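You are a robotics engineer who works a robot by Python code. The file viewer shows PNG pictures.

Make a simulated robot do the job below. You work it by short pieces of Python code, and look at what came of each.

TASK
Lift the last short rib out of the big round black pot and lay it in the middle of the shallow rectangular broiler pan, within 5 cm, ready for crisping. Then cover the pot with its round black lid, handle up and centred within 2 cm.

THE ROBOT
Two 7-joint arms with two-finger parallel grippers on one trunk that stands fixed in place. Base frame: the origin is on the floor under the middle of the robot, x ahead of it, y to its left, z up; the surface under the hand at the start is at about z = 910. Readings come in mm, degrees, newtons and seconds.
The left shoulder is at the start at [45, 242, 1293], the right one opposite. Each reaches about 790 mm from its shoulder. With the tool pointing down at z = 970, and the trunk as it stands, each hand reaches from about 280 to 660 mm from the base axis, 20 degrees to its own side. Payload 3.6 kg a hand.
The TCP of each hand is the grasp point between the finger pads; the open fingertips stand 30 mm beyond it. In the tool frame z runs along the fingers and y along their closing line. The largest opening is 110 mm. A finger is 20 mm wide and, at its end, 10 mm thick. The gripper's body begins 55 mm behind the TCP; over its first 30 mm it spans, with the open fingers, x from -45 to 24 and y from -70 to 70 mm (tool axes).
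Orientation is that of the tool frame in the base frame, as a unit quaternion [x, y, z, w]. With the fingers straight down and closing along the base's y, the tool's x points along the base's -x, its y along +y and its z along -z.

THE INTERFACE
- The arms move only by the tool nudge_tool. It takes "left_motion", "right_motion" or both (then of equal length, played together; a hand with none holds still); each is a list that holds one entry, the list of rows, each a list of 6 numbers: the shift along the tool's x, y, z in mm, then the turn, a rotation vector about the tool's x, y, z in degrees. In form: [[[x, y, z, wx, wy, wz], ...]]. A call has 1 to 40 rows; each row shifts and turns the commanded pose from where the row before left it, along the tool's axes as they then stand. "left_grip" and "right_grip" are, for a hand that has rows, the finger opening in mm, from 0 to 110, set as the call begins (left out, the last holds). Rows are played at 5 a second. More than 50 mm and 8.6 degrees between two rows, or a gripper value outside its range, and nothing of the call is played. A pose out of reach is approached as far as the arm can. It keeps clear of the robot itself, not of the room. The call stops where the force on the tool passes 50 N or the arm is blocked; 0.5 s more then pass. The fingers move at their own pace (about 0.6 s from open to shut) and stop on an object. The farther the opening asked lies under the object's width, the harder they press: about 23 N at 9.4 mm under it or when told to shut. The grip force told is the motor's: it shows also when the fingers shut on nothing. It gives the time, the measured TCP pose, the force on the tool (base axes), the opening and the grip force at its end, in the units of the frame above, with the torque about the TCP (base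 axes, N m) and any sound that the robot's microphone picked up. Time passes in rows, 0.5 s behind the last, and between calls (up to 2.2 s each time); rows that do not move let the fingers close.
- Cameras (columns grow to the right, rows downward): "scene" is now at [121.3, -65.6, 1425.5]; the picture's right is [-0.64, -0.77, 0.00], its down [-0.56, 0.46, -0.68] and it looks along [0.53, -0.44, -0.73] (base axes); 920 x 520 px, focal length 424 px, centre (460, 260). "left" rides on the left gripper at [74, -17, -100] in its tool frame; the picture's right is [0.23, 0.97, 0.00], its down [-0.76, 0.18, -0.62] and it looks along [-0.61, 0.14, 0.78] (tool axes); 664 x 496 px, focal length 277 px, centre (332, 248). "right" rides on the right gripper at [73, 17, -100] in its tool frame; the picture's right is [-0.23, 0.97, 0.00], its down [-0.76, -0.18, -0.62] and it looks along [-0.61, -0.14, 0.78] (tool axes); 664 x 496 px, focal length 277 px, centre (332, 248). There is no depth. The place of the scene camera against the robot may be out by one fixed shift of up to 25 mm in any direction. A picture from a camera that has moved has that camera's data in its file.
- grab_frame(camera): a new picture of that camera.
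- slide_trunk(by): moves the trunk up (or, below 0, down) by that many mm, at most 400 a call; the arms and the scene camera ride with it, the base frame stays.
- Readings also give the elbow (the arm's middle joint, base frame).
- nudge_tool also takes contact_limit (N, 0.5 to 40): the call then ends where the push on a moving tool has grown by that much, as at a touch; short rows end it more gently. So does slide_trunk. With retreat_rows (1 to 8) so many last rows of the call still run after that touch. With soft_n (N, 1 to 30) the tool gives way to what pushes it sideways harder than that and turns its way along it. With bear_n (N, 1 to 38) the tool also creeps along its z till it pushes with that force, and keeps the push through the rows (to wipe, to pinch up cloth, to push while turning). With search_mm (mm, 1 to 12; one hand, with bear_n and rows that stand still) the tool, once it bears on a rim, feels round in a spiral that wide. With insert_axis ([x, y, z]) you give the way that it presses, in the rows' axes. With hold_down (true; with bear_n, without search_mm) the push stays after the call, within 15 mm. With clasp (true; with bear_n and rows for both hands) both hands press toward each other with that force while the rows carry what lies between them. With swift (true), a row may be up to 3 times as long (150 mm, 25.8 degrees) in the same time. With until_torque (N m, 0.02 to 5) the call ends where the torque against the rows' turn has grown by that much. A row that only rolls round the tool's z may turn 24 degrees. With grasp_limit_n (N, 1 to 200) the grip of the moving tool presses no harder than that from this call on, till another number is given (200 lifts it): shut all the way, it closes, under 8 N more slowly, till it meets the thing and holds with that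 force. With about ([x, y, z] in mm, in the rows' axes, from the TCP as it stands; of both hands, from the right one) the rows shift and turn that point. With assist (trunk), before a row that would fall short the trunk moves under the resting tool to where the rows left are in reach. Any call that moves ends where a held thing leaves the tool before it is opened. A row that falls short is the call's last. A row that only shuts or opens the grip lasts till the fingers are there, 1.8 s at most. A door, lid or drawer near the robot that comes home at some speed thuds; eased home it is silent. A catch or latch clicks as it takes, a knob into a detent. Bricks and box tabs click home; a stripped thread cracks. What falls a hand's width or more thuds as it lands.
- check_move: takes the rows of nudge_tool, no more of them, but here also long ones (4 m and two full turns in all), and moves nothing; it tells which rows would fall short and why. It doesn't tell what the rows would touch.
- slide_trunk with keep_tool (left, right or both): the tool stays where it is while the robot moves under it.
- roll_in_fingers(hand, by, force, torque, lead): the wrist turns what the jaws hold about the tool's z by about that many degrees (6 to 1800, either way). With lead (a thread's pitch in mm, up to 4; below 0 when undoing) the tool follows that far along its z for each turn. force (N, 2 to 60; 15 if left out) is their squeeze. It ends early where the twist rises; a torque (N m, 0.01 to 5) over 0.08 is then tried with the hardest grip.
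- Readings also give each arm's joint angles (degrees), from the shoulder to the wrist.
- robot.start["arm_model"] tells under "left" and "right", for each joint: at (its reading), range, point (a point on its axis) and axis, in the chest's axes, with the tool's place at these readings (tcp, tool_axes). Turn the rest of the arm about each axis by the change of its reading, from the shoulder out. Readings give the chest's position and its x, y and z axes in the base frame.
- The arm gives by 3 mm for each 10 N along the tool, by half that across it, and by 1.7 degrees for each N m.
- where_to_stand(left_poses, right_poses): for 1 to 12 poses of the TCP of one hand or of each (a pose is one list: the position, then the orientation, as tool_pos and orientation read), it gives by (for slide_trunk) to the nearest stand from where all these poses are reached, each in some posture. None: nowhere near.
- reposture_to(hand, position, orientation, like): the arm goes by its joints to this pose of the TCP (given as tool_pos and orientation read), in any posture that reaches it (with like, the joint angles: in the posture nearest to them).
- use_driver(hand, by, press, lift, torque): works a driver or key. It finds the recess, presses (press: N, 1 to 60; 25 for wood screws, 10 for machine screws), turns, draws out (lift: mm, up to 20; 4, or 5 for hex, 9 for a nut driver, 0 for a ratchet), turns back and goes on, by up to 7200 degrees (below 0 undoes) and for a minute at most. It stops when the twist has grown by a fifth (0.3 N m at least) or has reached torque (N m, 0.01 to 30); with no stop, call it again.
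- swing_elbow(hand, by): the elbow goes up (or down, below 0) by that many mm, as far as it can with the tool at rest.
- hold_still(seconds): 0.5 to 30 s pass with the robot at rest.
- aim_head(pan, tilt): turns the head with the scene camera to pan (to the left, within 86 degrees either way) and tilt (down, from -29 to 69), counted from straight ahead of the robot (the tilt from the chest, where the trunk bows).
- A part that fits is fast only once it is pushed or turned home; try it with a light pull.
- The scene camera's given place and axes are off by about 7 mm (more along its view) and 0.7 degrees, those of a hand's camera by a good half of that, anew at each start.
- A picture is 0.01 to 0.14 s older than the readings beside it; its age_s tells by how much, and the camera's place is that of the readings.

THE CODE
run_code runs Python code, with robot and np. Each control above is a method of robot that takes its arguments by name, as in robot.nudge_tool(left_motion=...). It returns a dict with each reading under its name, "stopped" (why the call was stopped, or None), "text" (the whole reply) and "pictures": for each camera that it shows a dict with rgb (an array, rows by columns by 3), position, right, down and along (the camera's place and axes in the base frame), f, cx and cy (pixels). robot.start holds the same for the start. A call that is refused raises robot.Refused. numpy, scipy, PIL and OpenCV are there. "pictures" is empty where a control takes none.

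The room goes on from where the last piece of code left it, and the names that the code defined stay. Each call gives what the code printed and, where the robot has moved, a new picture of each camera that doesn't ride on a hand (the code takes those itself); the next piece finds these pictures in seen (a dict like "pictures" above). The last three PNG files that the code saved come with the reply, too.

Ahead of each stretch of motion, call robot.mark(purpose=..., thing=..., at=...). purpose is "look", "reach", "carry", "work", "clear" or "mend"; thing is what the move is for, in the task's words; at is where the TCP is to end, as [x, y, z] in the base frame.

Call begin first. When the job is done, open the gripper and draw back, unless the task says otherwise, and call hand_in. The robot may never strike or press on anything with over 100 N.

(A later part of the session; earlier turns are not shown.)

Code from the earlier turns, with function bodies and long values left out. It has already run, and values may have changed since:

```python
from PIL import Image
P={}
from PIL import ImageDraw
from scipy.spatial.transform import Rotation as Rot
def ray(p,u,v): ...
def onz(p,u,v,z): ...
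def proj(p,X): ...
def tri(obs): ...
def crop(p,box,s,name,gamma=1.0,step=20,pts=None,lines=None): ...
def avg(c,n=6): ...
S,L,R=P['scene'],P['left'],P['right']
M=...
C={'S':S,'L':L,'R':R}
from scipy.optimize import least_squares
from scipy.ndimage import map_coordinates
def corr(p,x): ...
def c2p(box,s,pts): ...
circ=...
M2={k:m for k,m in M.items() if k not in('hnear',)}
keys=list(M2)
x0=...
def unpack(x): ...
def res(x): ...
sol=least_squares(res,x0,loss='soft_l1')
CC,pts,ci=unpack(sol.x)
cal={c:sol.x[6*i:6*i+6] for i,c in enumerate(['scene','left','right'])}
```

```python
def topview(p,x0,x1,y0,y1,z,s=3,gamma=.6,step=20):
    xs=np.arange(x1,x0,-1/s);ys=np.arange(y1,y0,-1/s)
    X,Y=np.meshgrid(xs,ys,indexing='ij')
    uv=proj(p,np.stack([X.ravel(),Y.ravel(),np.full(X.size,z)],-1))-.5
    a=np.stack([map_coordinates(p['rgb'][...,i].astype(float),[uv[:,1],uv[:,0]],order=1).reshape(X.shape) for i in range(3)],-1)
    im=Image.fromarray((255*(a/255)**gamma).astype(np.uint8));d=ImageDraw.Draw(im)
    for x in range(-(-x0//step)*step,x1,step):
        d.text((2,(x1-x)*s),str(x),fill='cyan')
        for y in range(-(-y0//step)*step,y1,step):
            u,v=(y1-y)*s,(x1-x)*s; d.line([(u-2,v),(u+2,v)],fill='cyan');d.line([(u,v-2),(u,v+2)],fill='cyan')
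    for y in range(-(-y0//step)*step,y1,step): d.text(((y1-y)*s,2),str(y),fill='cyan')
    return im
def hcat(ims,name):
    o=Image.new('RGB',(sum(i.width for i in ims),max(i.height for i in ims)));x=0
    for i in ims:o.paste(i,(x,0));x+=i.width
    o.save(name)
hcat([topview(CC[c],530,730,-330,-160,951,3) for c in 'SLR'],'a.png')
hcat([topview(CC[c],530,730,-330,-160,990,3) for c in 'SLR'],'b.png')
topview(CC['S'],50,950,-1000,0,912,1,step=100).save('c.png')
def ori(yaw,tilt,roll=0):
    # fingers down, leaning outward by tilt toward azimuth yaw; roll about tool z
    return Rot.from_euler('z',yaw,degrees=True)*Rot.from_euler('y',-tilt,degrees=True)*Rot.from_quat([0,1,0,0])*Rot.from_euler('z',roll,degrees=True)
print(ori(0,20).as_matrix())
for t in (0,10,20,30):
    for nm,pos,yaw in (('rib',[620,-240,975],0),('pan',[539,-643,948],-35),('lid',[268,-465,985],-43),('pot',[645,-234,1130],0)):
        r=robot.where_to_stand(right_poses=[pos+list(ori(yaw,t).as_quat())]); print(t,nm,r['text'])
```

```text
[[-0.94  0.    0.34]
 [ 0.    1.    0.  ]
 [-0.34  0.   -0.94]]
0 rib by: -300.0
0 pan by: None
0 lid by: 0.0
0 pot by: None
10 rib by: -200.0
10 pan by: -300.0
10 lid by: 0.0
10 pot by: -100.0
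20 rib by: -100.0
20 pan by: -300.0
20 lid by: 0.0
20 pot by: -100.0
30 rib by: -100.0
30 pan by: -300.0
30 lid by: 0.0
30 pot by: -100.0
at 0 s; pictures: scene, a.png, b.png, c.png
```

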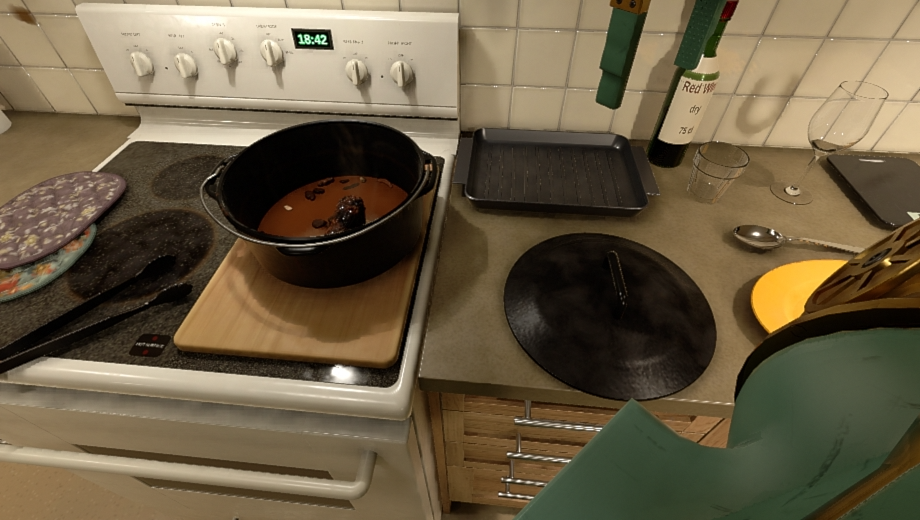

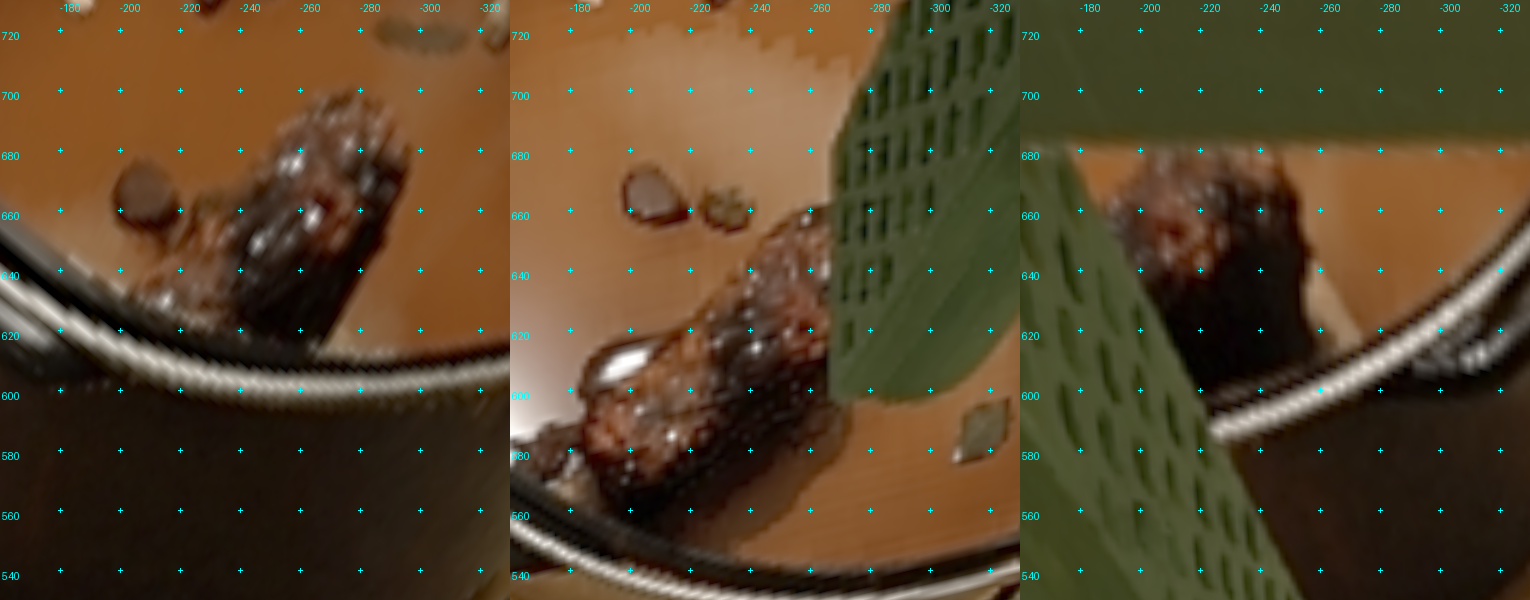

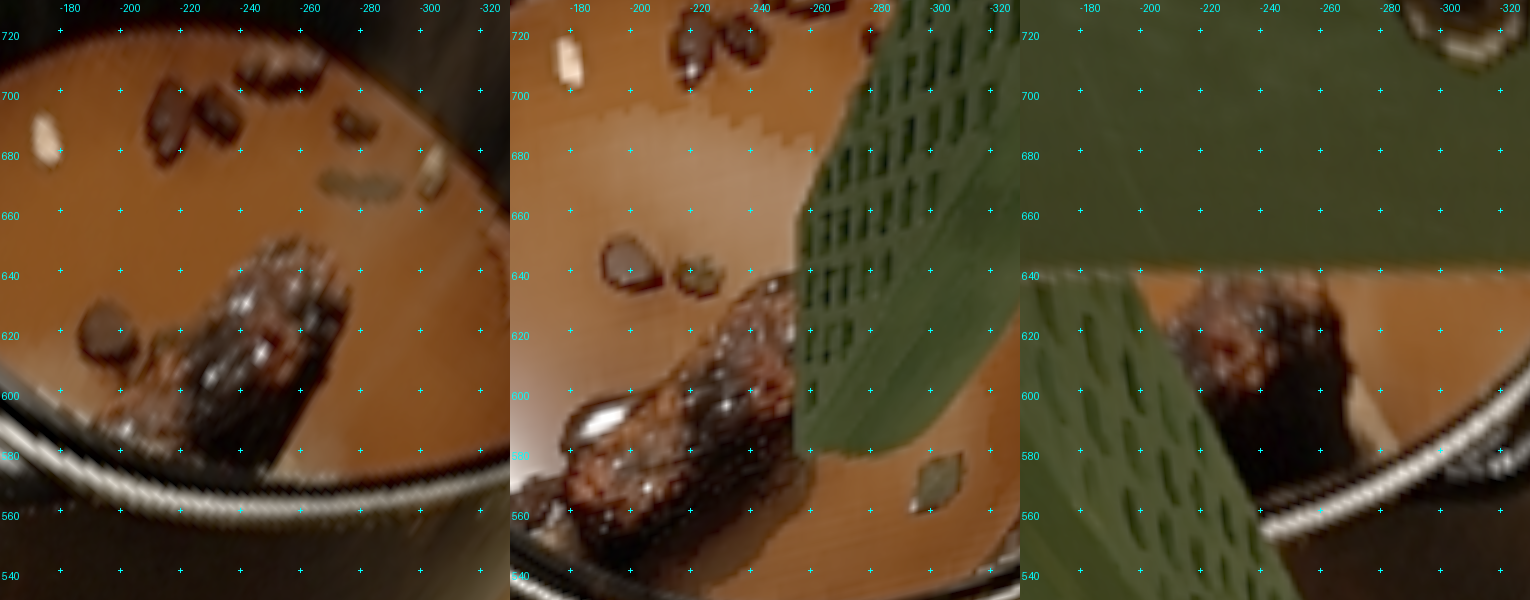

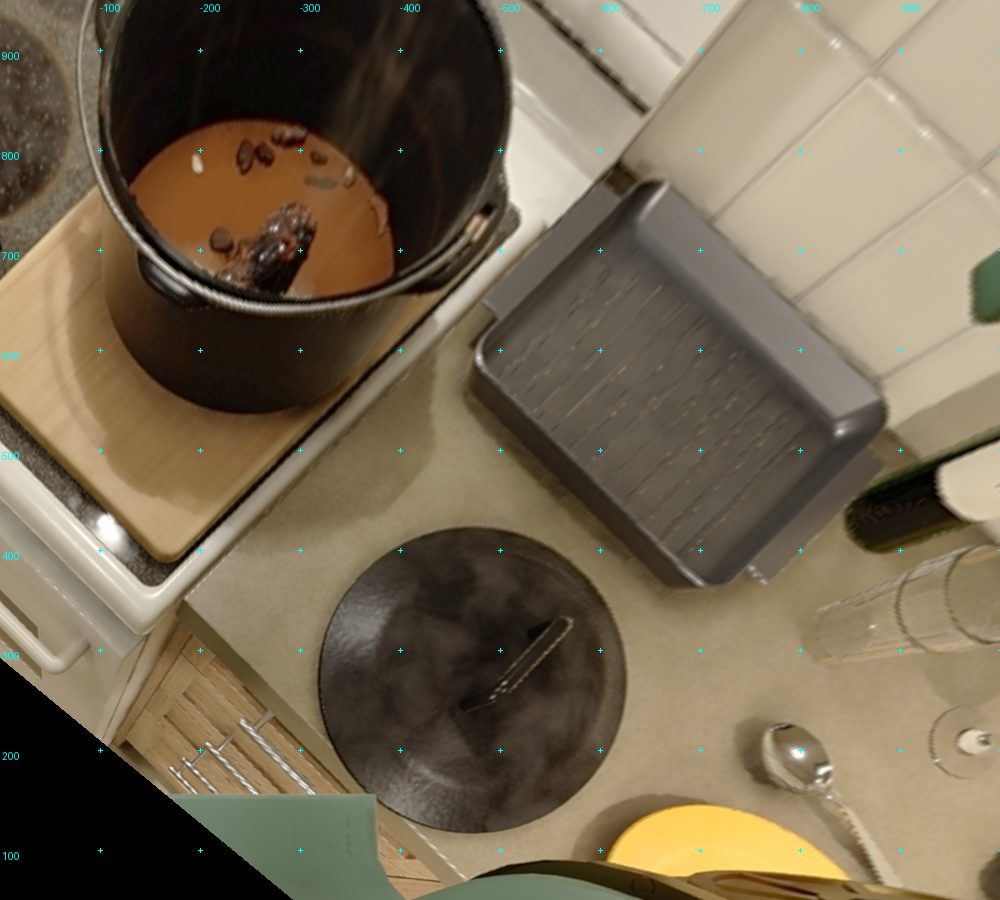

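```python
AM=robot.start['arm_model']
def fk(h,q,cp,ca):
    m=AM[h]; Rm=np.eye(3);t=np.zeros(3);J=[]
    for i in range(7):
        p=np.array(m['point'][i]);a=np.array(m['axis'][i]);a=a/np.linalg.norm(a)
        J.append(Rm@p+t)
        Ri=Rot.from_rotvec(a*np.radians(q[i]-m['at'][i])).as_matrix()
        t=t+Rm@(p-Ri@p);Rm=Rm@Ri
    A=np.array(ca).T
    return A@(Rm@np.array(m['tcp'])+t)+cp, A@Rm@np.array(m['tool_axes']).T, np.array(J)@A.T+cp
st=robot.start; cp0=np.array(st['chest position']);ca0=st['chest axes']
p,Rm,J=fk('right',st['right_joint angles'],cp0,ca0);print(p,Rm,J,sep='\n')
print(np.linalg.norm(J[3]-J[1]),np.linalg.norm(J[5]-J[3]),np.linalg.norm(p-J[5]))
for e in (2,10,20,30,40,50,60):
    q=list(st['right_joint angles']);q[3]=e;_,_,J=fk('right',q,cp0,ca0);print(e,np.linalg.norm(J[5]-J[1]))
sh=J[1]
for nm,pos,yaw in (('rib',[597,-230,988],-45),('ribup',[597,-230,1130],-45),('pan',[539,-643,960],-40),('pan-15',[528,-632,960],-40),('pot',[645,-234,1130],0),('potup',[645,-234,1170],0)):
    for t in (0,5,10,15,20,25):
        w=np.array(pos)-190*ori(yaw,t).as_matrix()[:,2]
        print(nm,t,[round(np.linalg.norm(w-sh-[0,0,dz])) for dz in (0,-50,-100,-150,-200,-250,-300)])
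for pos,yaw,t in (([597,-230,988],-45,0),([597,-230,988],-45,5),([539,-643,960],-40,10),([539,-643,960],-40,15),([528,-632,960],-40,15),([528,-632,960],-40,20)):
    print(pos,t,robot.where_to_stand(right_poses=[pos+list(ori(yaw,t).as_quat())])['text'])
```

```text
[ 295.5  -425.17 1279.84]
[[-1. -0. -0.]
 [-0.  1.  0.]
 [ 0.  0. -1.]]
[[  45.11 -173.7  1293.02]
 [  45.12 -241.7  1293.01]
 [  26.79 -303.6  1360.74]
 [  12.47 -453.12 1522.01]
 [ 108.99 -457.31 1518.96]
 [ 295.81 -425.18 1469.89]
 [ 295.72 -425.18 1414.86]]
313.3779749699611 289.4418247308251 190.0449386890193
2 600.9210677040755
10 602.7977556197119
20 601.0204358527104
30 594.6760974640305
40 583.8132448918467
50 568.5149797735248
60 548.8984087485163
rib 0 [564, 556, 552, 553, 559, 568, 582]
rib 5 [553, 545, 541, 542, 547, 557, 571]
rib 10 [543, 534, 530, 531, 536, 546, 560]
rib 15 [533, 524, 520, 520, 525, 535, 549]
rib 20 [525, 515, 510, 510, 514, 524, 538]
rib 25 [517, 507, 501, 500, 504, 513, 527]
ribup 0 [553, 557, 566, 580, 597, 618, 642]
ribup 5 [541, 546, 555, 569, 586, 607, 631]
ribup 10 [530, 535, 544, 558, 575, 596, 621]
ribup 15 [520, 524, 533, 546, 564, 585, 610]
ribup 20 [509, 513, 522, 535, 553, 574, 599]
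ribup 25 [500, 503, 512, 525, 542, 563, 588]
pan 0 [652, 643, 638, 636, 639, 645, 655]
pan 5 [636, 627, 621, 620, 622, 629, 639]
pan 10 [621, 611, 605, 603, 606, 612, 623]
pan 15 [606, 596, 589, 587, 589, 596, 606]
pan 20 [592, 581, 574, 571, 573, 579, 590]
pan 25 [579, 567, 559, 556, 557, 563, 573]
pan-15 0 [637, 628, 622, 621, 624, 630, 640]
pan-15 5 [621, 612, 606, 604, 607, 614, 624]
pan-15 10 [606, 596, 590, 588, 590, 597, 608]
pan-15 15 [591, 580, 574, 572, 574, 580, 591]
pan-15 20 [577, 566, 559, 556, 558, 564, 575]
pan-15 25 [564, 552, 544, 541, 542, 548, 558]
pot 0 [601, 605, 613, 625, 641, 661, 683]
pot 5 [584, 588, 597, 609, 626, 645, 668]
pot 10 [567, 572, 580, 593, 610, 630, 653]
pot 15 [551, 555, 564, 577, 593, 614, 637]
pot 20 [535, 539, 547, 560, 577, 597, 621]
pot 25 [520, 523, 531, 543, 560, 581, 605]
potup 0 [604, 611, 623, 638, 657, 679, 703]
potup 5 [587, 595, 607, 622, 641, 664, 689]
potup 10 [571, 578, 590, 606, 625, 648, 674]
potup 15 [554, 562, 574, 590, 609, 632, 658]
potup 20 [538, 545, 557, 573, 593, 616, 642]
potup 25 [522, 529, 541, 557, 576, 600, 626]
[597, -230, 988] 0 by: -300.0
[597, -230, 988] 5 by: -200.0
[539, -643, 960] 10 by: -300.0
[539, -643, 960] 15 by: -300.0
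[528, -632, 960] 15 by: -300.0
[528, -632, 960] 20 by: -300.0
at 0 s; pictures: scene
```

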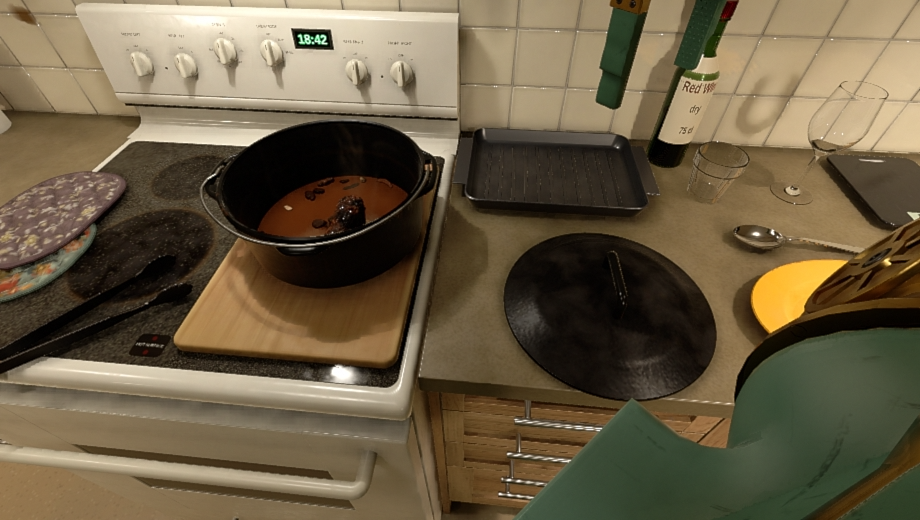

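```python
from scipy.spatial.transform import Slerp
def pose_of(r,h='right'): return np.array(r[h+'_tool_pos'],float),Rot.from_quat(r[h+'_orientation'])
def rows_from(p0,R0,poses):
    rows=[]
    for p,Rr in poses:
        p=np.array(p,float)
        rows.append([float(v) for v in np.r_[R0.inv().apply(p-p0),(R0.inv()*Rr).as_rotvec(degrees=True)]]);p0,R0=p,Rr
    return rows
cur=pose_of(robot.start)
def chk(poses,start=None):
    r=robot.check_move(right_motion=[rows_from(*(start or cur),poses)]); return r
r=chk([([597,-230,1150],ori(-45,0)),([597,-230,988],ori(-45,0))]);print({k:v for k,v in r.items() if k!='pictures'})
for t in (10,15,20,25):
    print(t,chk([([597,-230,1150],ori(-45,5)),([597,-230,988],ori(-45,5)),([597,-230,1130],ori(-45,5)),([530,-500,1130],ori(-45,t)),([535,-639,960],ori(-40,t))])['text'])
for t in (0,10,15,20):
    print(t,chk([([268,-465,1100],ori(-43,t)),([268,-465,985],ori(-43,t)),([320,-440,1170],ori(-43,t)),([645,-234,1170],ori(0,t)),([645,-234,1125],ori(0,t))])['text'])
```

```text
{'stopped': None, 'text': 'right hand would fall short: row 1, 2 (row 1: joint 1, 2 at its end (1 is at the shoulder); short by 44.0 mm and 5.0 degrees; another posture of the arm reaches the last pose; with assist the robot looks for a place from which the rows are in reach)', 'right hand would fall short': 'row 1, 2 (row 1: joint 1, 2 at its end (1 is at the shoulder); short by 44.0 mm and 5.0 degrees; another posture of the arm reaches the last pose; with assist the robot looks for a place from which the rows are in reach)'}
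10 right hand would fall short: row 1, 2, 3, 4, 5 (row 1: joint 1, 2 at its end (1 is at the shoulder); short by 40.0 mm and 5.0 degrees; the last pose is in reach with the trunk moved by -50.0 mm; with assist the robot looks for a place from which the rows are in reach)
15 right hand would fall short: row 1, 2, 3, 4, 5 (row 1: joint 1, 2 at its end (1 is at the shoulder); short by 40.0 mm and 5.0 degrees; another posture of the arm reaches the last pose; with assist the robot looks for a place from which the rows are in reach)
20 right hand would fall short: row 1, 2, 3, 4, 5 (row 1: joint 1, 2 at its end (1 is at the shoulder); short by 40.0 mm and 5.0 degrees; another posture of the arm reaches the last pose; with assist the robot looks for a place from which the rows are in reach)
25 right hand would fall short: row 1, 2, 3, 4, 5 (row 1: joint 1, 2 at its end (1 is at the shoulder); short by 40.0 mm and 5.0 degrees; another posture of the arm reaches the last pose; with assist the robot looks for a place from which the rows are in reach)
0 every row is in reach
10 every row is in reach
15 every row is in reach
20 every row is in reach
at 0 s; pictures: scene
```

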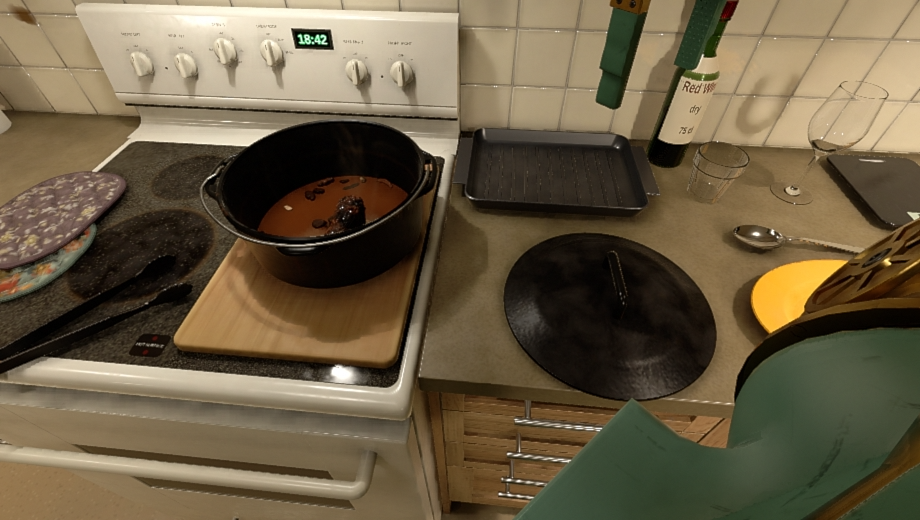

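```python
for z in (900,1000,1100):
    print(z,[(x,robot.where_to_stand(right_poses=[[x,-242,z]+list(ori(0,0).as_quat())])['by']) for x in range(480,700,15)])
```

```text
900 [(480, 0.0), (495, -100.0), (510, -100.0), (525, -100.0), (540, -100.0), (555, -200.0), (570, -200.0), (585, -200.0), (600, -300.0), (615, -300.0), (630, -400.0), (645, -400.0), (660, -400.0), (675, -400.0), (690, -400.0)]
1000 [(480, 0.0), (495, 0.0), (510, 0.0), (525, -100.0), (540, -100.0), (555, -100.0), (570, -200.0), (585, -300.0), (600, -300.0), (615, -300.0), (630, -300.0), (645, -300.0), (660, -300.0), (675, -300.0), (690, None)]
1100 [(480, 0.0), (495, 0.0), (510, 0.0), (525, 0.0), (540, -100.0), (555, -100.0), (570, -100.0), (585, -200.0), (600, -200.0), (615, -200.0), (630, -200.0), (645, None), (660, None), (675, None), (690, None)]
at 0 s; pictures: scene
```

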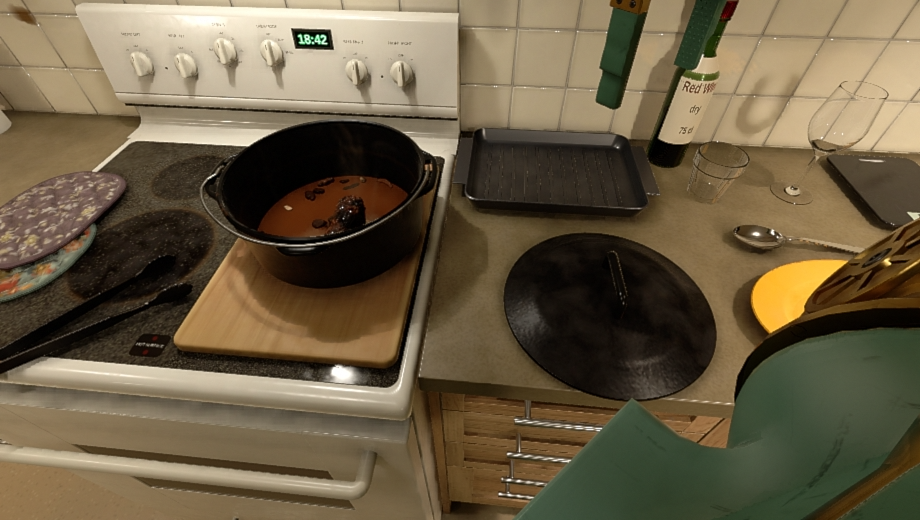

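```python
robot.mark(purpose='reach',thing='short rib',at=[597,-230,988])
r=robot.slide_trunk(by=-110);print(r['text']);last=r
cur=pose_of(r)
for t in (5,10,15):
    print(t,chk([([597,-230,1140],ori(-45,5)),([597,-230,988],ori(-45,5)),([597,-230,1130],ori(-45,5)),([530,-500,1130],ori(-45,t)),([539,-643,960],ori(-40,t))])['text'])
```

```text
time_s: 1.9
left_tool_pos: [402.7, -78.5, 1316.5]
left_orientation: [-0.001, 1.0, 0.0, 0.001]
left_ft_force: [-1.0, 0.3, -0.3]
left_ft_torque: [0.02, 0.0, 0.01]
left_opening: 110.2
left_grip_force: 0.1
left_joint angles: [148.2, -9.4, -99.8, 53.6, -88.5, 132.6, -163.1]
left_elbow: [273.8, 163.3, 1408.8]
right_tool_pos: [295.1, -424.7, 1172.0]
right_orientation: [0.0, 1.0, 0.0, 0.001]
right_ft_force: [0.6, 0.1, 0.8]
right_ft_torque: [0.03, 0.02, -0.02]
right_opening: 109.7
right_grip_force: 0.1
right_joint angles: [30.5, 141.1, -18.2, 122.8, 162.9, -90.2, 34.6]
right_elbow: [7.8, -445.6, 1414.5]
trunk travel left (down, up): [-298.0, 465.0]
chest position: [53.2, 0.2, 1184.4]
chest axes: [[0.9888, 0.0, -0.1494], [0.0, 1.0, 0.0001], [0.1494, -0.0001, 0.9888]]
head pan, tilt: [-39.5, 46.8]
5 right hand would fall short: row 1, 2, 3, 5 (row 1: joint 2 at its end (1 is at the shoulder); short by 18.0 mm and 2.0 degrees; another posture of the arm reaches the last pose; with assist the robot looks for a place from which the rows are in reach)
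10 right hand would fall short: row 1, 2, 3 (row 1: joint 2 at its end (1 is at the shoulder); short by 18.0 mm and 2.0 degrees; another posture of the arm reaches the last pose; with assist the robot looks for a place from which the rows are in reach)
15 right hand would fall short: row 1, 2, 3 (row 1: joint 2 at its end (1 is at the shoulder); short by 18.0 mm and 2.0 degrees; another posture of the arm reaches the last pose; with assist the robot looks for a place from which the rows are in reach)
at 2 s; pictures: scene
```

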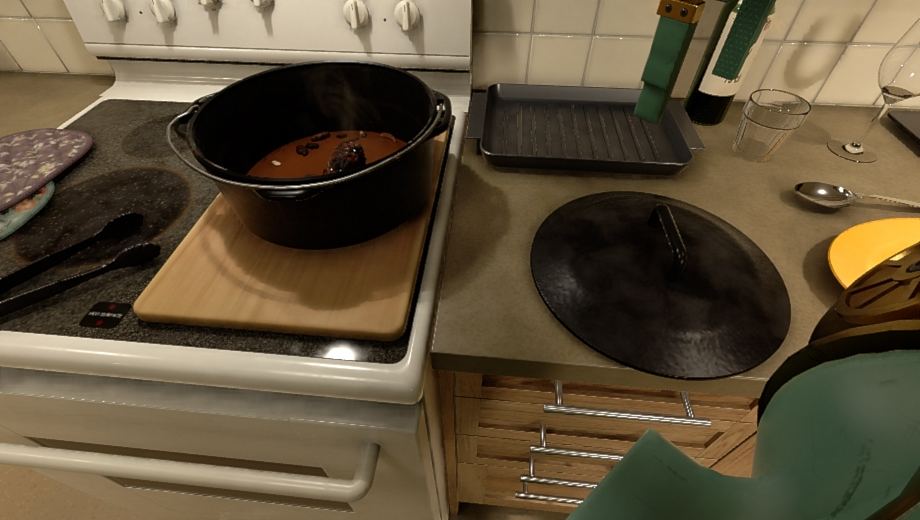

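```python
P1={c:avg(c) for c in ['scene','left','right']}
Q1={c:corr(P1[c],cal[c]) for c in P1}
def circle(c,n=72): 
    a=np.linspace(0,2*np.pi,n,endpoint=False);return np.stack([c[0]+c[3]*np.cos(a),c[1]+c[3]*np.sin(a),np.full(n,c[2])],-1)
allc=np.vstack([circle(ci['lid']),circle(ci['pot'])])
crop(Q1['left'],(0,0,500,330),3,'a.png',.6,pts=proj(Q1['left'],allc))
crop(Q1['right'],(0,0,664,330),2,'b.png',.6,pts=proj(Q1['right'],allc))
cp=np.array(last['chest position']);ca=last['chest axes'];q0=np.array(last['right_joint angles'])
lo,hi=np.array(AM['right']['range']).T
def ik(p,Rr,qi,w=0.02,qref=None):
    qref=qi if qref is None else qref
    def f(q):
        pp,RR,_=fk('right',q,cp,ca)
        return np.r_[pp-p,3*Rot.from_matrix(Rr.as_matrix().T@RR).as_rotvec(degrees=True),w*(q-qref)]
    s=least_squares(f,np.clip(qi,lo+1,hi-1),bounds=(lo,hi));return s.x,np.linalg.norm(s.fun[:6])
rng=np.random.default_rng(0);out=[]
for i in range(60):
    q,e=ik(np.array([597,-230,1130]),ori(-45,5),q0+rng.normal(0,50,7))
    if e<1: out.append(q)
out.sort(key=lambda q:np.linalg.norm(q-q0))
for q in out: print(q.round(),fk('right',q,cp,ca)[2][3].round(),np.minimum(q-lo,hi-q).min().round(),np.linalg.norm(q-q0).round())
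```

```text
[ 107.   29.  -78.   68.  137. -136.  134.] [ 354. -369. 1232.] 27.0 194.0
[ 107.   29.  -77.   68.  137. -138.  135.] [ 355. -369. 1229.] 26.0 194.0
[ 113.   30.  -89.   68.  139. -127.  128.] [ 348. -371. 1254.] 25.0 195.0
[ 105.   29.  -74.   68.  137. -141.  137.] [ 357. -367. 1223.] 23.0 195.0
[ 115.   30.  -93.   68.  140. -124.  126.] [ 346. -371. 1261.] 24.0 195.0
[ 119.   30.  -99.   68.  141. -119.  122.] [ 343. -370. 1275.] 23.0 197.0
[ 119.   29. -100.   68.  142. -118.  122.] [ 342. -370. 1277.] 22.0 198.0
[ 101.   28.  -66.   68.  138. -149.  143.] [ 361. -362. 1206.] 15.0 198.0
[  97.   26.  -58.   68.  142. -161.  152.] [ 365. -354. 1191.] 3.0 204.0
[  97.   25.  -57.   68.  143. -164.  154.] [ 365. -353. 1187.] 0.0 206.0
[ 129.   26. -120.   68.  149. -105.  112.] [ 331. -356. 1317.] 15.0 207.0
[ 130.   25. -123.   68.  150. -103.  110.] [ 329. -353. 1323.] 14.0 208.0
[ 140.   17. -145.   68.  164.  -89.   96.] [ 317. -318. 1363.] 0.0 224.0
at 2 s; pictures: a.png, b.png
```

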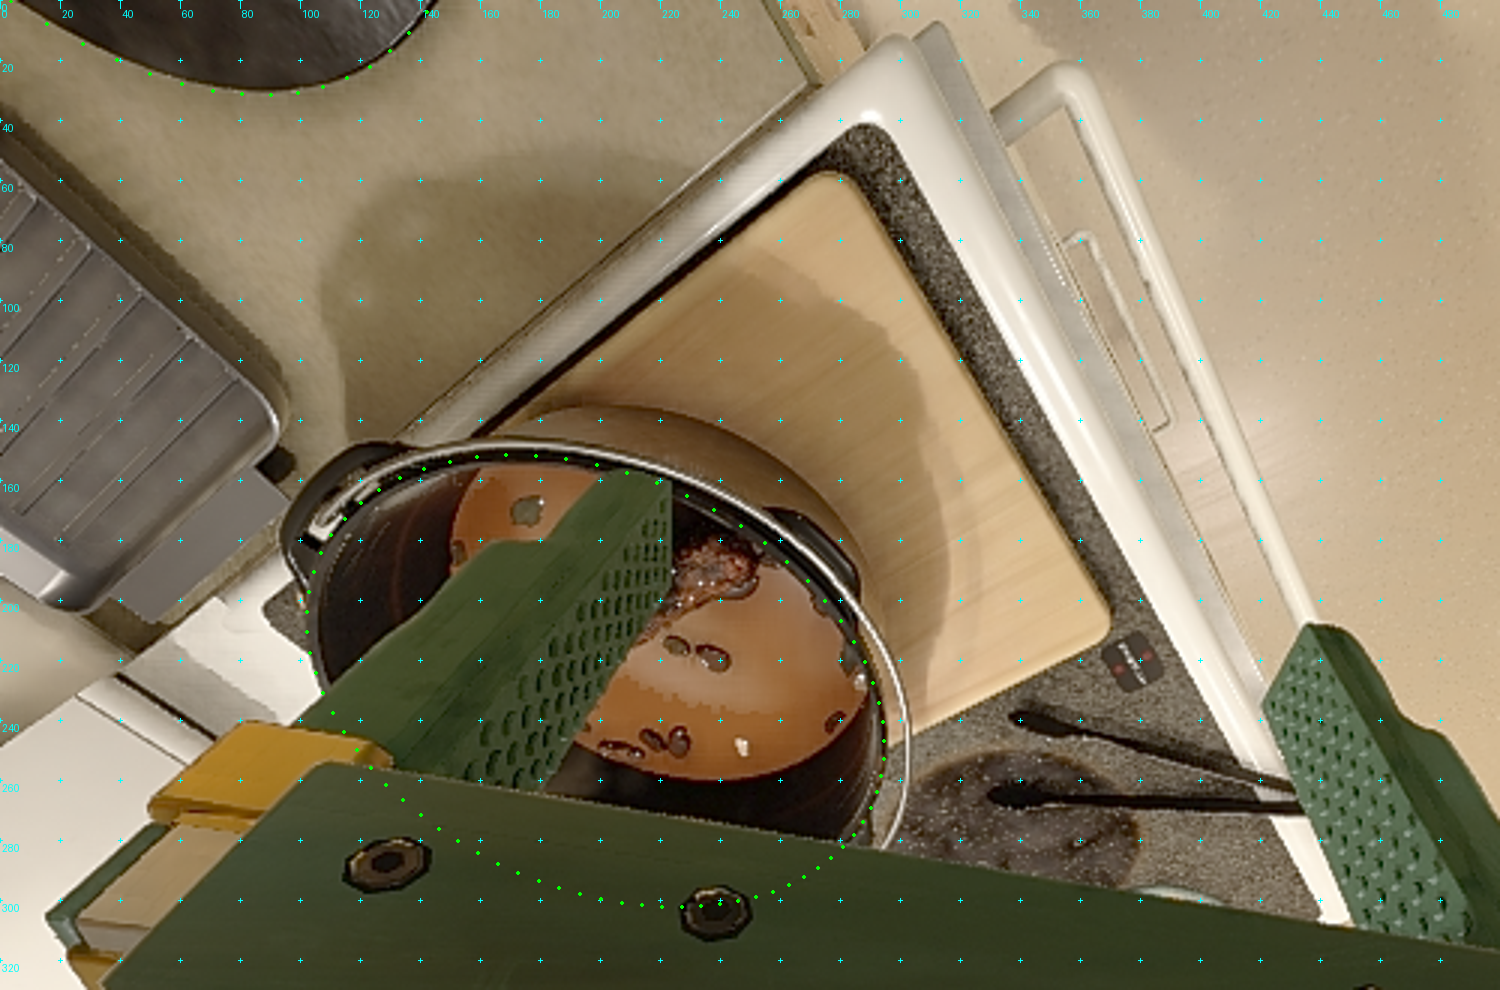

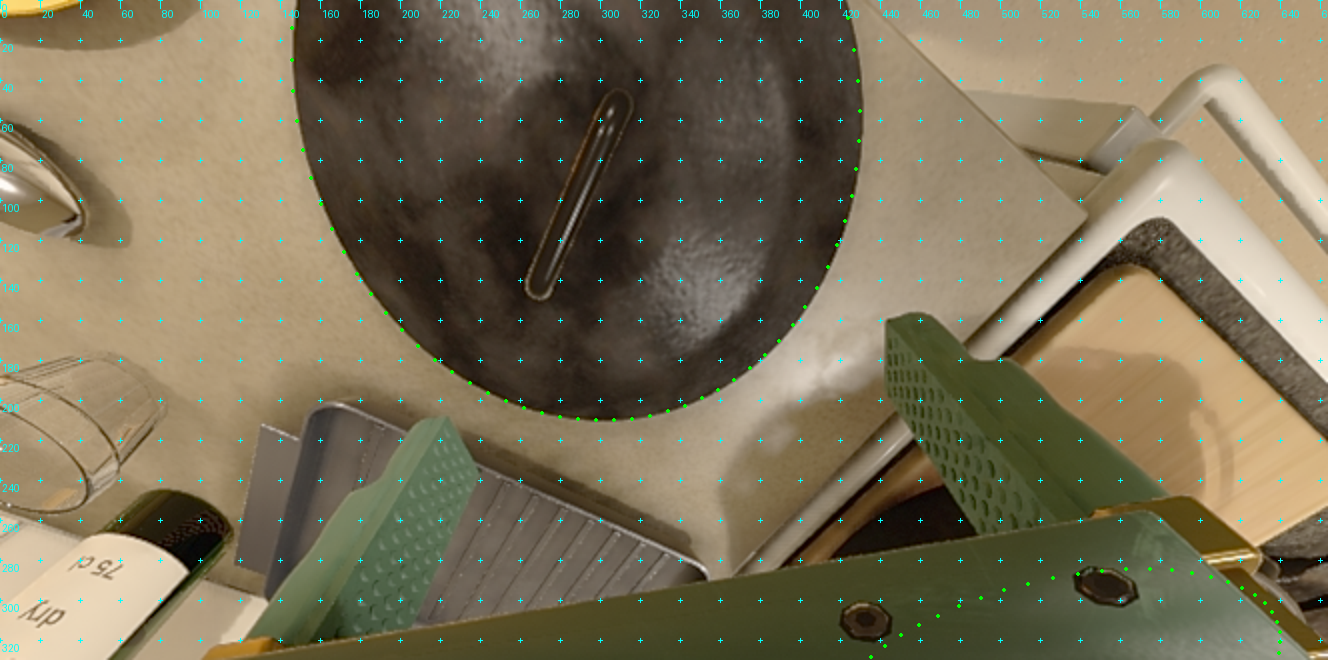

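```python
qg,e=ik(np.array([597,-230,1130]),ori(-45,5),np.array([113,30,-89,68,139,-127,128.]))
for s in np.linspace(0,1,11):
    p,Rm,J=fk('right',q0+s*(qg-q0),cp,ca);print(p.round(),Rm[:,2],J[3].round(),J[5].round())
from math import comb
def bez(ctrl,s):
    ctrl=np.array(ctrl,float);n=len(ctrl)-1
    return sum(comb(n,i)*(1-s)**(n-i)*s**i*ctrl[i] for i in range(n+1))
def curve(ctrl,R0,R1,n,ease=True,rs=(0,1)):
    ss=np.linspace(0,1,400);pp=np.array([bez(ctrl,s) for s in ss]);d=np.r_[0,np.cumsum(np.linalg.norm(np.diff(pp,axis=0),axis=1))];d/=d[-1]
    sl=Slerp([0,1],Rot.concatenate([R0,R1]));o=[]
    for t in np.arange(1,n+1)/n:
        u=t*t*(3-2*t) if ease else t
        o.append((bez(ctrl,np.interp(u,d,ss)),sl(float(np.clip((u-rs[0])/(rs[1]-rs[0]),0,1)))))
    return o
for mid in ([446,-327,1150],[520,-420,1150],[560,-460,1130],[480,-420,1100],[400,-280,1130],[350,-260,1130]):
    ps=curve([cur[0],mid,[590,-223,1125]],cur[1],ori(-45,5),16)
    print(mid,chk(ps+[([597,-230,988],ori(-45,5))])['text'])
```

```text
[ 294. -424. 1172.] [ 0. -0. -1.] [  10. -444. 1412.] [ 294. -424. 1362.]
[ 305. -456. 1160.] [ 0.09  0.13 -0.99] [  -1. -488. 1360.] [ 288. -481. 1347.]
[ 322. -476. 1136.] [ 0.14  0.25 -0.96] [   7. -522. 1304.] [ 296. -524. 1318.]
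[ 348. -481. 1107.] [ 0.15  0.36 -0.92] [  32. -544. 1251.] [ 319. -549. 1282.]
[ 384. -470. 1079.] [ 0.13  0.43 -0.89] [  72. -554. 1207.] [ 358. -553. 1248.]
[ 425. -445. 1058.] [ 0.09  0.48 -0.88] [ 123. -550. 1176.] [ 408. -535. 1224.]
[ 468. -407. 1047.] [ 0.03  0.47 -0.88] [ 180. -535. 1161.] [ 462. -497. 1215.]
[ 509. -363. 1049.] [-0.02  0.41 -0.91] [ 237. -508. 1163.] [ 512. -442. 1222.]
[ 545. -317. 1064.] [-0.04  0.3  -0.95] [ 287. -470. 1182.] [ 552. -374. 1245.]
[ 574. -272. 1090.] [-0.02  0.14 -0.99] [ 325. -424. 1214.] [ 577. -298. 1279.]
[ 597. -230. 1130.] [ 0.06 -0.06 -1.  ] [ 348. -371. 1254.] [ 585. -218. 1319.]
[446, -327, 1150] right hand would fall short: row 15, 16, 17 (row 15: joint 1, 2 at its end (1 is at the shoulder); short by 8.0 mm and 1.0 degrees; another posture of the arm reaches the last pose; with assist the robot looks for a place from which the rows are in reach)
[520, -420, 1150] right hand would fall short: row 15, 16, 17 (row 15: joint 1, 2 at its end (1 is at the shoulder); short by 10.0 mm and 1.0 degrees; another posture of the arm reaches the last pose; with assist the robot looks for a place from which the rows are in reach)
[560, -460, 1130] right hand would fall short: row 15, 16, 17 (row 15: joint 1, 2 at its end (1 is at the shoulder); short by 12.0 mm and 1.0 degrees; another posture of the arm reaches the last pose; with assist the robot looks for a place from which the rows are in reach)
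[480, -420, 1100] right hand would fall short: row 15, 16, 17 (row 15: joint 1, 2 at its end (1 is at the shoulder); short by 8.0 mm and 1.0 degrees; another posture of the arm reaches the last pose; with assist the robot looks for a place from which the rows are in reach)
[400, -280, 1130] right hand would fall short: row 15, 16, 17 (row 15: joint 1, 2 at its end (1 is at the shoulder); short by 8.0 mm and 1.0 degrees; another posture of the arm reaches the last pose; with assist the robot looks for a place from which the rows are in reach)
[350, -260, 1130] right hand would fall short: row 15, 16, 17 (row 15: joint 1, 2 at its end (1 is at the shoulder); short by 9.0 mm and 1.0 degrees; another posture of the arm reaches the last pose; with assist the robot looks for a place from which the rows are in reach)
at 2 s; pictures: scene
```

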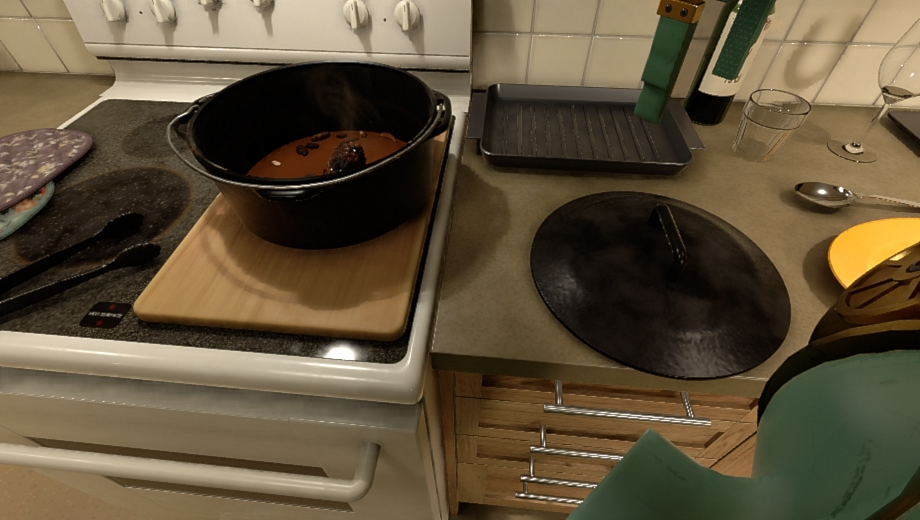

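```python
robot.mark(purpose='reach',thing='short rib',at=[597,-230,988])
r=robot.swing_elbow(hand='right',by=-110);print(r['text']);last=r;cur=pose_of(r)
ps=curve([cur[0],[520,-290,1170],[592,-225,1130]],cur[1],ori(-45,5),14)
for t in (5,10,15):
    print(t,chk(ps+[([597,-230,988],ori(-45,5)),([597,-230,1130],ori(-45,5)),([530,-500,1130],ori(-45,t)),([539,-643,960],ori(-40,t))])['text'])
```

```text
time_s: 3.1
left_tool_pos: [404.7, -79.1, 1314.3]
left_orientation: [-0.001, 1.0, 0.0, 0.0]
left_ft_force: [-0.5, 0.3, -0.2]
left_ft_torque: [-0.01, -0.03, 0.03]
left_opening: 110.2
left_grip_force: 0.0
left_joint angles: [148.1, -9.4, -99.8, 53.7, -88.5, 132.6, -163.0]
left_elbow: [275.4, 164.6, 1407.1]
right_tool_pos: [295.5, -425.9, 1170.2]
right_orientation: [0.0, 1.0, 0.001, 0.001]
right_ft_force: [-0.2, -0.6, -0.1]
right_ft_torque: [0.02, 0.0, -0.01]
right_opening: 109.7
right_grip_force: 0.1
right_joint angles: [41.5, 114.3, -9.7, 122.9, 163.4, -122.4, 68.6]
right_elbow: [29.0, -524.9, 1299.6]
trunk travel left (down, up): [-298.0, 465.0]
chest position: [55.5, -0.4, 1183.6]
chest axes: [[0.9887, 0.0, -0.1501], [0.0001, 1.0, 0.0007], [0.1501, -0.0007, 0.9887]]
head pan, tilt: [-39.5, 46.8]
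5 right hand would fall short: row 13, 14, 15, 16, 18 (row 13: joint 1, 2 at its end (1 is at the shoulder); short by 12.0 mm and 1.0 degrees; another posture of the arm reaches the last pose; with assist the robot looks for a place from which the rows are in reach)
10 right hand would fall short: row 13, 14, 15, 16 (row 13: joint 1, 2 at its end (1 is at the shoulder); short by 12.0 mm and 1.0 degrees; another posture of the arm reaches the last pose; with assist the robot looks for a place from which the rows are in reach)
15 right hand would fall short: row 13, 14, 15, 16 (row 13: joint 1, 2 at its end (1 is at the shoulder); short by 12.0 mm and 1.0 degrees; another posture of the arm reaches the last pose; with assist the robot looks for a place from which the rows are in reach)
at 3 s; pictures: scene
```

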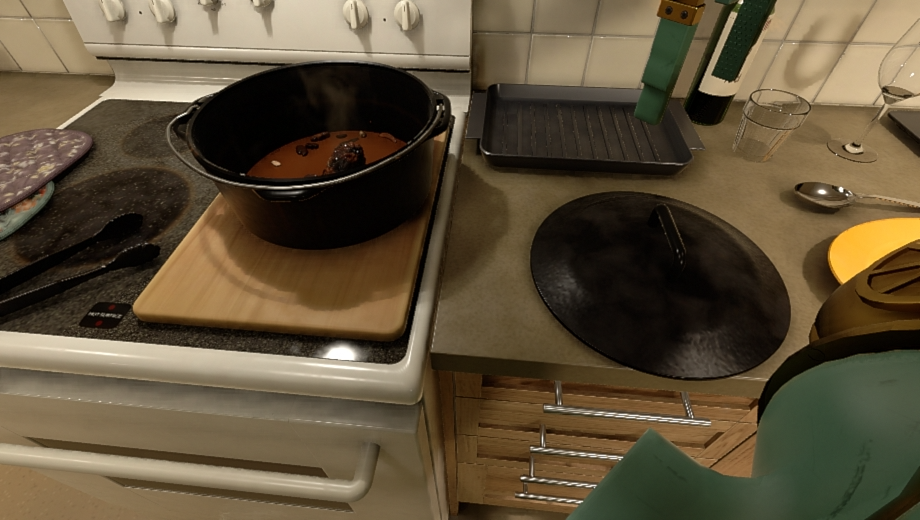

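```python
cp=np.array(last['chest position']);ca=last['chest axes'];q0=np.array(last['right_joint angles'])
for z,qi in ((1150,[113,30,-89,68,139,-127,128.]),(1150,[101,28,-66,68,138,-149,143.]),(1190,[107,29,-78,68,137,-136,134.])):
    qg,e=ik(np.array([590,-223,z]),ori(-45,5),np.array(qi));print(z,qg,e)
    for s in np.linspace(0,1,11):
        p,Rm,J=fk('right',q0+s*(qg-q0),cp,ca);print(p.round(),Rm[:,2],J[3].round(),J[5].round(),round(np.linalg.norm(p[:2]-ci['pot'][:2])))
for mids in ([[400,-560,1130]],[[380,-520,1060],[520,-300,1150]],[[330,-430,1030],[480,-300,1160]],[[450,-600,1100],[560,-350,1150]]):
  for rs in ((0,1),(0,.4),(.6,1)):
    ps=curve([cur[0]]+mids+[[590,-223,1125]],cur[1],ori(-45,5),18,rs=rs)
    print(mids,rs,chk(ps+[([597,-230,988],ori(-45,5))])['text'][:130])
```

```text
1150 [ 116.22   29.52  -90.22   68.61  142.74 -129.2   130.72] 0.001386452682021202
[ 296. -426. 1169.] [ 0.  0. -1.] [  32. -528. 1300.] [ 296. -426. 1359.] 398
[ 320. -438. 1152.] [ 0.04  0.14 -0.99] [  46. -544. 1257.] [ 312. -464. 1340.] 383
[ 349. -440. 1133.] [ 0.07  0.25 -0.96] [  72. -553. 1218.] [ 337. -488. 1316.] 360
[ 383. -431. 1114.] [ 0.06  0.34 -0.94] [ 107. -553. 1188.] [ 371. -496. 1292.] 328
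[ 419. -412. 1099.] [ 0.04  0.4  -0.92] [ 148. -546. 1167.] [ 411. -487. 1273.] 287
[ 456. -384. 1089.] [ 0.01  0.41 -0.91] [ 192. -531. 1158.] [ 454. -463. 1262.] 241
[ 490. -350. 1087.] [-0.02  0.39 -0.92] [ 236. -510. 1161.] [ 494. -425. 1261.] 194
[ 521. -315. 1091.] [-0.04  0.33 -0.94] [ 276. -482. 1176.] [ 529. -378. 1270.] 148
[ 548. -280. 1102.] [-0.04  0.23 -0.97] [ 309. -449. 1200.] [ 555. -324. 1287.] 107
[ 571. -249. 1122.] [-0.01  0.1  -1.  ] [ 334. -411. 1231.] [ 572. -267. 1311.] 76
[ 590. -223. 1150.] [ 0.06 -0.06 -1.  ] [ 347. -370. 1267.] [ 578. -211. 1339.] 56
1150 [ 105.17   27.78  -69.56   68.61  143.22 -150.05  145.86] 0.002272506990210361
[ 296. -426. 1169.] [ 0.  0. -1.] [  32. -528. 1300.] [ 296. -426. 1359.] 398
[ 320. -441. 1156.] [ 0.05  0.11 -0.99] [  48. -544. 1258.] [ 311. -461. 1345.] 385
[ 348. -447. 1140.] [ 0.07  0.2  -0.98] [  74. -553. 1219.] [ 335. -485. 1326.] 365
[ 381. -444. 1123.] [ 0.08  0.27 -0.96] [ 108. -553. 1187.] [ 366. -495. 1305.] 338
[ 416. -431. 1108.] [ 0.06  0.31 -0.95] [ 149. -546. 1164.] [ 404. -491. 1288.] 302
[ 453. -408. 1098.] [ 0.04  0.33 -0.94] [ 192. -531. 1150.] [ 445. -471. 1277.] 259
[ 488. -377. 1094.] [ 0.01  0.32 -0.95] [ 236. -509. 1147.] [ 486. -438. 1274.] 212
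[ 521. -341. 1097.] [-0.01  0.27 -0.96] [ 277. -480. 1154.] [ 522. -392. 1281.] 164
[ 549. -302. 1108.] [-0.01  0.19 -0.98] [ 313. -445. 1171.] [ 551. -337. 1295.] 117
[ 573. -262. 1125.] [ 0.01  0.07 -1.  ] [ 341. -406. 1195.] [ 570. -276. 1315.] 78
[ 590. -223. 1150.] [ 0.06 -0.06 -1.  ] [ 361. -363. 1224.] [ 578. -211. 1339.] 56
1190 [ 116.48   26.77  -82.73   63.08  148.26 -142.36  137.65] 0.005561257603583149
[ 296. -426. 1169.] [ 0.  0. -1.] [  32. -528. 1300.] [ 296. -426. 1359.] 398
[ 321. -440. 1156.] [ 0.05  0.13 -0.99] [  47. -545. 1256.] [ 311. -465. 1344.] 384
[ 350. -445. 1140.] [ 0.07  0.25 -0.97] [  74. -553. 1217.] [ 336. -492. 1323.] 362
[ 384. -439. 1124.] [ 0.07  0.33 -0.94] [ 110. -553. 1186.] [ 370. -502. 1302.] 331
[ 422. -422. 1111.] [ 0.05  0.39 -0.92] [ 153. -545. 1166.] [ 411. -495. 1286.] 292
[ 459. -396. 1105.] [ 0.02  0.41 -0.91] [ 198. -529. 1158.] [ 455. -473. 1279.] 246
[ 495. -363. 1106.] [-0.01  0.39 -0.92] [ 243. -506. 1162.] [ 497. -436. 1282.] 197
[ 527. -326. 1115.] [-0.03  0.33 -0.94] [ 283. -476. 1178.] [ 533. -388. 1295.] 149
[ 554. -289. 1132.] [-0.03  0.23 -0.97] [ 316. -440. 1204.] [ 560. -332. 1317.] 106
[ 575. -254. 1157.] [-0.   0.1 -1. ] [ 339. -400. 1237.] [ 575. -272. 1346.] 73
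[ 590. -223. 1190.] [ 0.06 -0.06 -1.  ] [ 351. -357. 1274.] [ 578. -211. 1379.] 56
[[400, -560, 1130]] (0, 1) right hand would fall short: row 17, 18, 19 (row 17: joint 1, 2 at its end (1 is at the shoulder); short by 10.0 mm and 1.0 degree
[[400, -560, 1130]] (0, 0.4) right hand would fall short: row 17, 18, 19 (row 17: joint 1, 2 at its end (1 is at the shoulder); short by 10.0 mm and 0.0 degree
[[400, -560, 1130]] (0.6, 1) right hand would fall short: row 17, 18, 19 (row 17: joint 1, 2 at its end (1 is at the shoulder); short by 10.0 mm and 2.0 degree
[[380, -520, 1060], [520, -300, 1150]] (0, 1) right hand would fall short: row 17, 18, 19 (row 17: joint 1, 2 at its end (1 is at the shoulder); short by 10.0 mm and 1.0 degree
[[380, -520, 1060], [520, -300, 1150]] (0, 0.4) right hand would fall short: row 17, 18, 19 (row 17: joint 1, 2 at its end (1 is at the shoulder); short by 11.0 mm and 0.0 degree
[[380, -520, 1060], [520, -300, 1150]] (0.6, 1) right hand would fall short: row 17, 18, 19 (row 17: joint 1, 2 at its end (1 is at the shoulder); short by 10.0 mm and 2.0 degree
[[330, -430, 1030], [480, -300, 1160]] (0, 1) right hand would fall short: row 17, 18, 19 (row 17: joint 1, 2 at its end (1 is at the shoulder); short by 10.0 mm and 1.0 degree
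[[330, -430, 1030], [480, -300, 1160]] (0, 0.4) right hand would fall short: row 17, 18, 19 (row 17: joint 1, 2 at its end (1 is at the shoulder); short by 11.0 mm and 0.0 degree
[[330, -430, 1030], [480, -300, 1160]] (0.6, 1) right hand would fall short: row 17, 18, 19 (row 17: joint 1, 2 at its end (1 is at the shoulder); short by 10.0 mm and 2.0 degree
[[450, -600, 1100], [560, -350, 1150]] (0, 1) right hand would fall short: row 17, 18, 19 (row 17: joint 1, 2 at its end (1 is at the shoulder); short by 13.0 mm and 1.0 degree
[[450, -600, 1100], [560, -350, 1150]] (0, 0.4) right hand would fall short: row 17, 18, 19 (row 17: joint 1, 2 at its end (1 is at the shoulder); short by 14.0 mm and 0.0 degree
[[450, -600, 1100], [560, -350, 1150]] (0.6, 1) right hand would fall short: row 17, 18, 19 (row 17: joint 1, 2 at its end (1 is at the shoulder); short by 12.0 mm and 3.0 degree
at 3 s; pictures: scene
```

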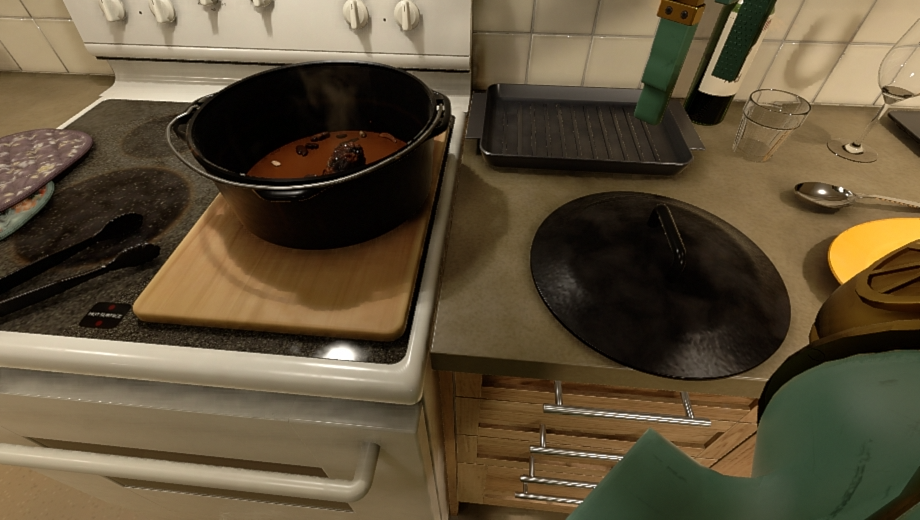

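```python
for tgt,qi in (([555,-265,1200],[107,35,-70,75,145,-142,138.]),([540,-280,1185],[107,35,-70,75,145,-142,138.])):
    qg,e=ik(np.array(tgt),ori(-40,5),np.array(qi));print(tgt,qg,e)
    for s in np.linspace(0,1,11):
        p,Rm,J=fk('right',q0+s*(qg-q0),cp,ca)
        tips=[p+Rm@[0,y,30] for y in(-65,65)]
        print(p.round(),J[3].round(),[(round(np.linalg.norm(t[:2]-ci['pot'][:2])),round(t[2])) for t in tips])
```

```text
[555, -265, 1200] [ 116.5    36.75  -79.43   74.9   154.88 -149.18  140.42] 0.005234007503371653
[ 296. -426. 1169.] [  32. -528. 1300.] [(433, 1139), (371, 1139)]
[ 315. -438. 1158.] [  44. -543. 1260.] [(429, 1120), (349, 1136)]
[ 338. -443. 1144.] [  66. -552. 1225.] [(415, 1101), (323, 1129)]
[ 366. -439. 1132.] [  97. -554. 1196.] [(392, 1084), (292, 1122)]
[ 397. -427. 1123.] [ 134. -550. 1177.] [(361, 1073), (256, 1115)]
[ 430. -407. 1119.] [ 174. -539. 1167.] [(325, 1069), (216, 1112)]
[ 462. -381. 1121.] [ 215. -522. 1169.] [(287, 1074), (174, 1112)]
[ 491. -352. 1131.] [ 253. -500. 1182.] [(248, 1086), (134, 1117)]
[ 517. -322. 1147.] [ 286. -472. 1203.] [(212, 1107), (97, 1128)]
[ 538. -292. 1170.] [ 311. -441. 1233.] [(180, 1135), (68, 1145)]
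[ 555. -265. 1200.] [ 327. -406. 1268.] [(154, 1170), (49, 1170)]
[540, -280, 1185] [ 114.61   41.58  -78.56   81.49  154.07 -147.94  141.08] 0.003962301400249277
[ 296. -426. 1169.] [  32. -528. 1300.] [(433, 1139), (371, 1139)]
[ 312. -437. 1157.] [  42. -543. 1262.] [(430, 1121), (351, 1135)]
[ 333. -442. 1144.] [  62. -551. 1228.] [(418, 1102), (327, 1127)]
[ 358. -438. 1131.] [  90. -554. 1200.] [(398, 1085), (298, 1119)]
[ 387. -427. 1122.] [ 124. -551. 1181.] [(370, 1074), (265, 1113)]
[ 417. -409. 1117.] [ 162. -543. 1170.] [(337, 1069), (228, 1108)]
[ 447. -386. 1118.] [ 200. -529. 1170.] [(302, 1072), (189, 1107)]
[ 475. -360. 1125.] [ 237. -510. 1179.] [(266, 1082), (151, 1111)]
[ 500. -332. 1139.] [ 270. -486. 1198.] [(232, 1100), (116, 1119)]
[ 522. -305. 1159.] [ 297. -459. 1224.] [(201, 1124), (85, 1134)]
[ 540. -280. 1185.] [ 316. -428. 1256.] [(174, 1155), (61, 1155)]
at 3 s; pictures: none, as the robot has not moved
```

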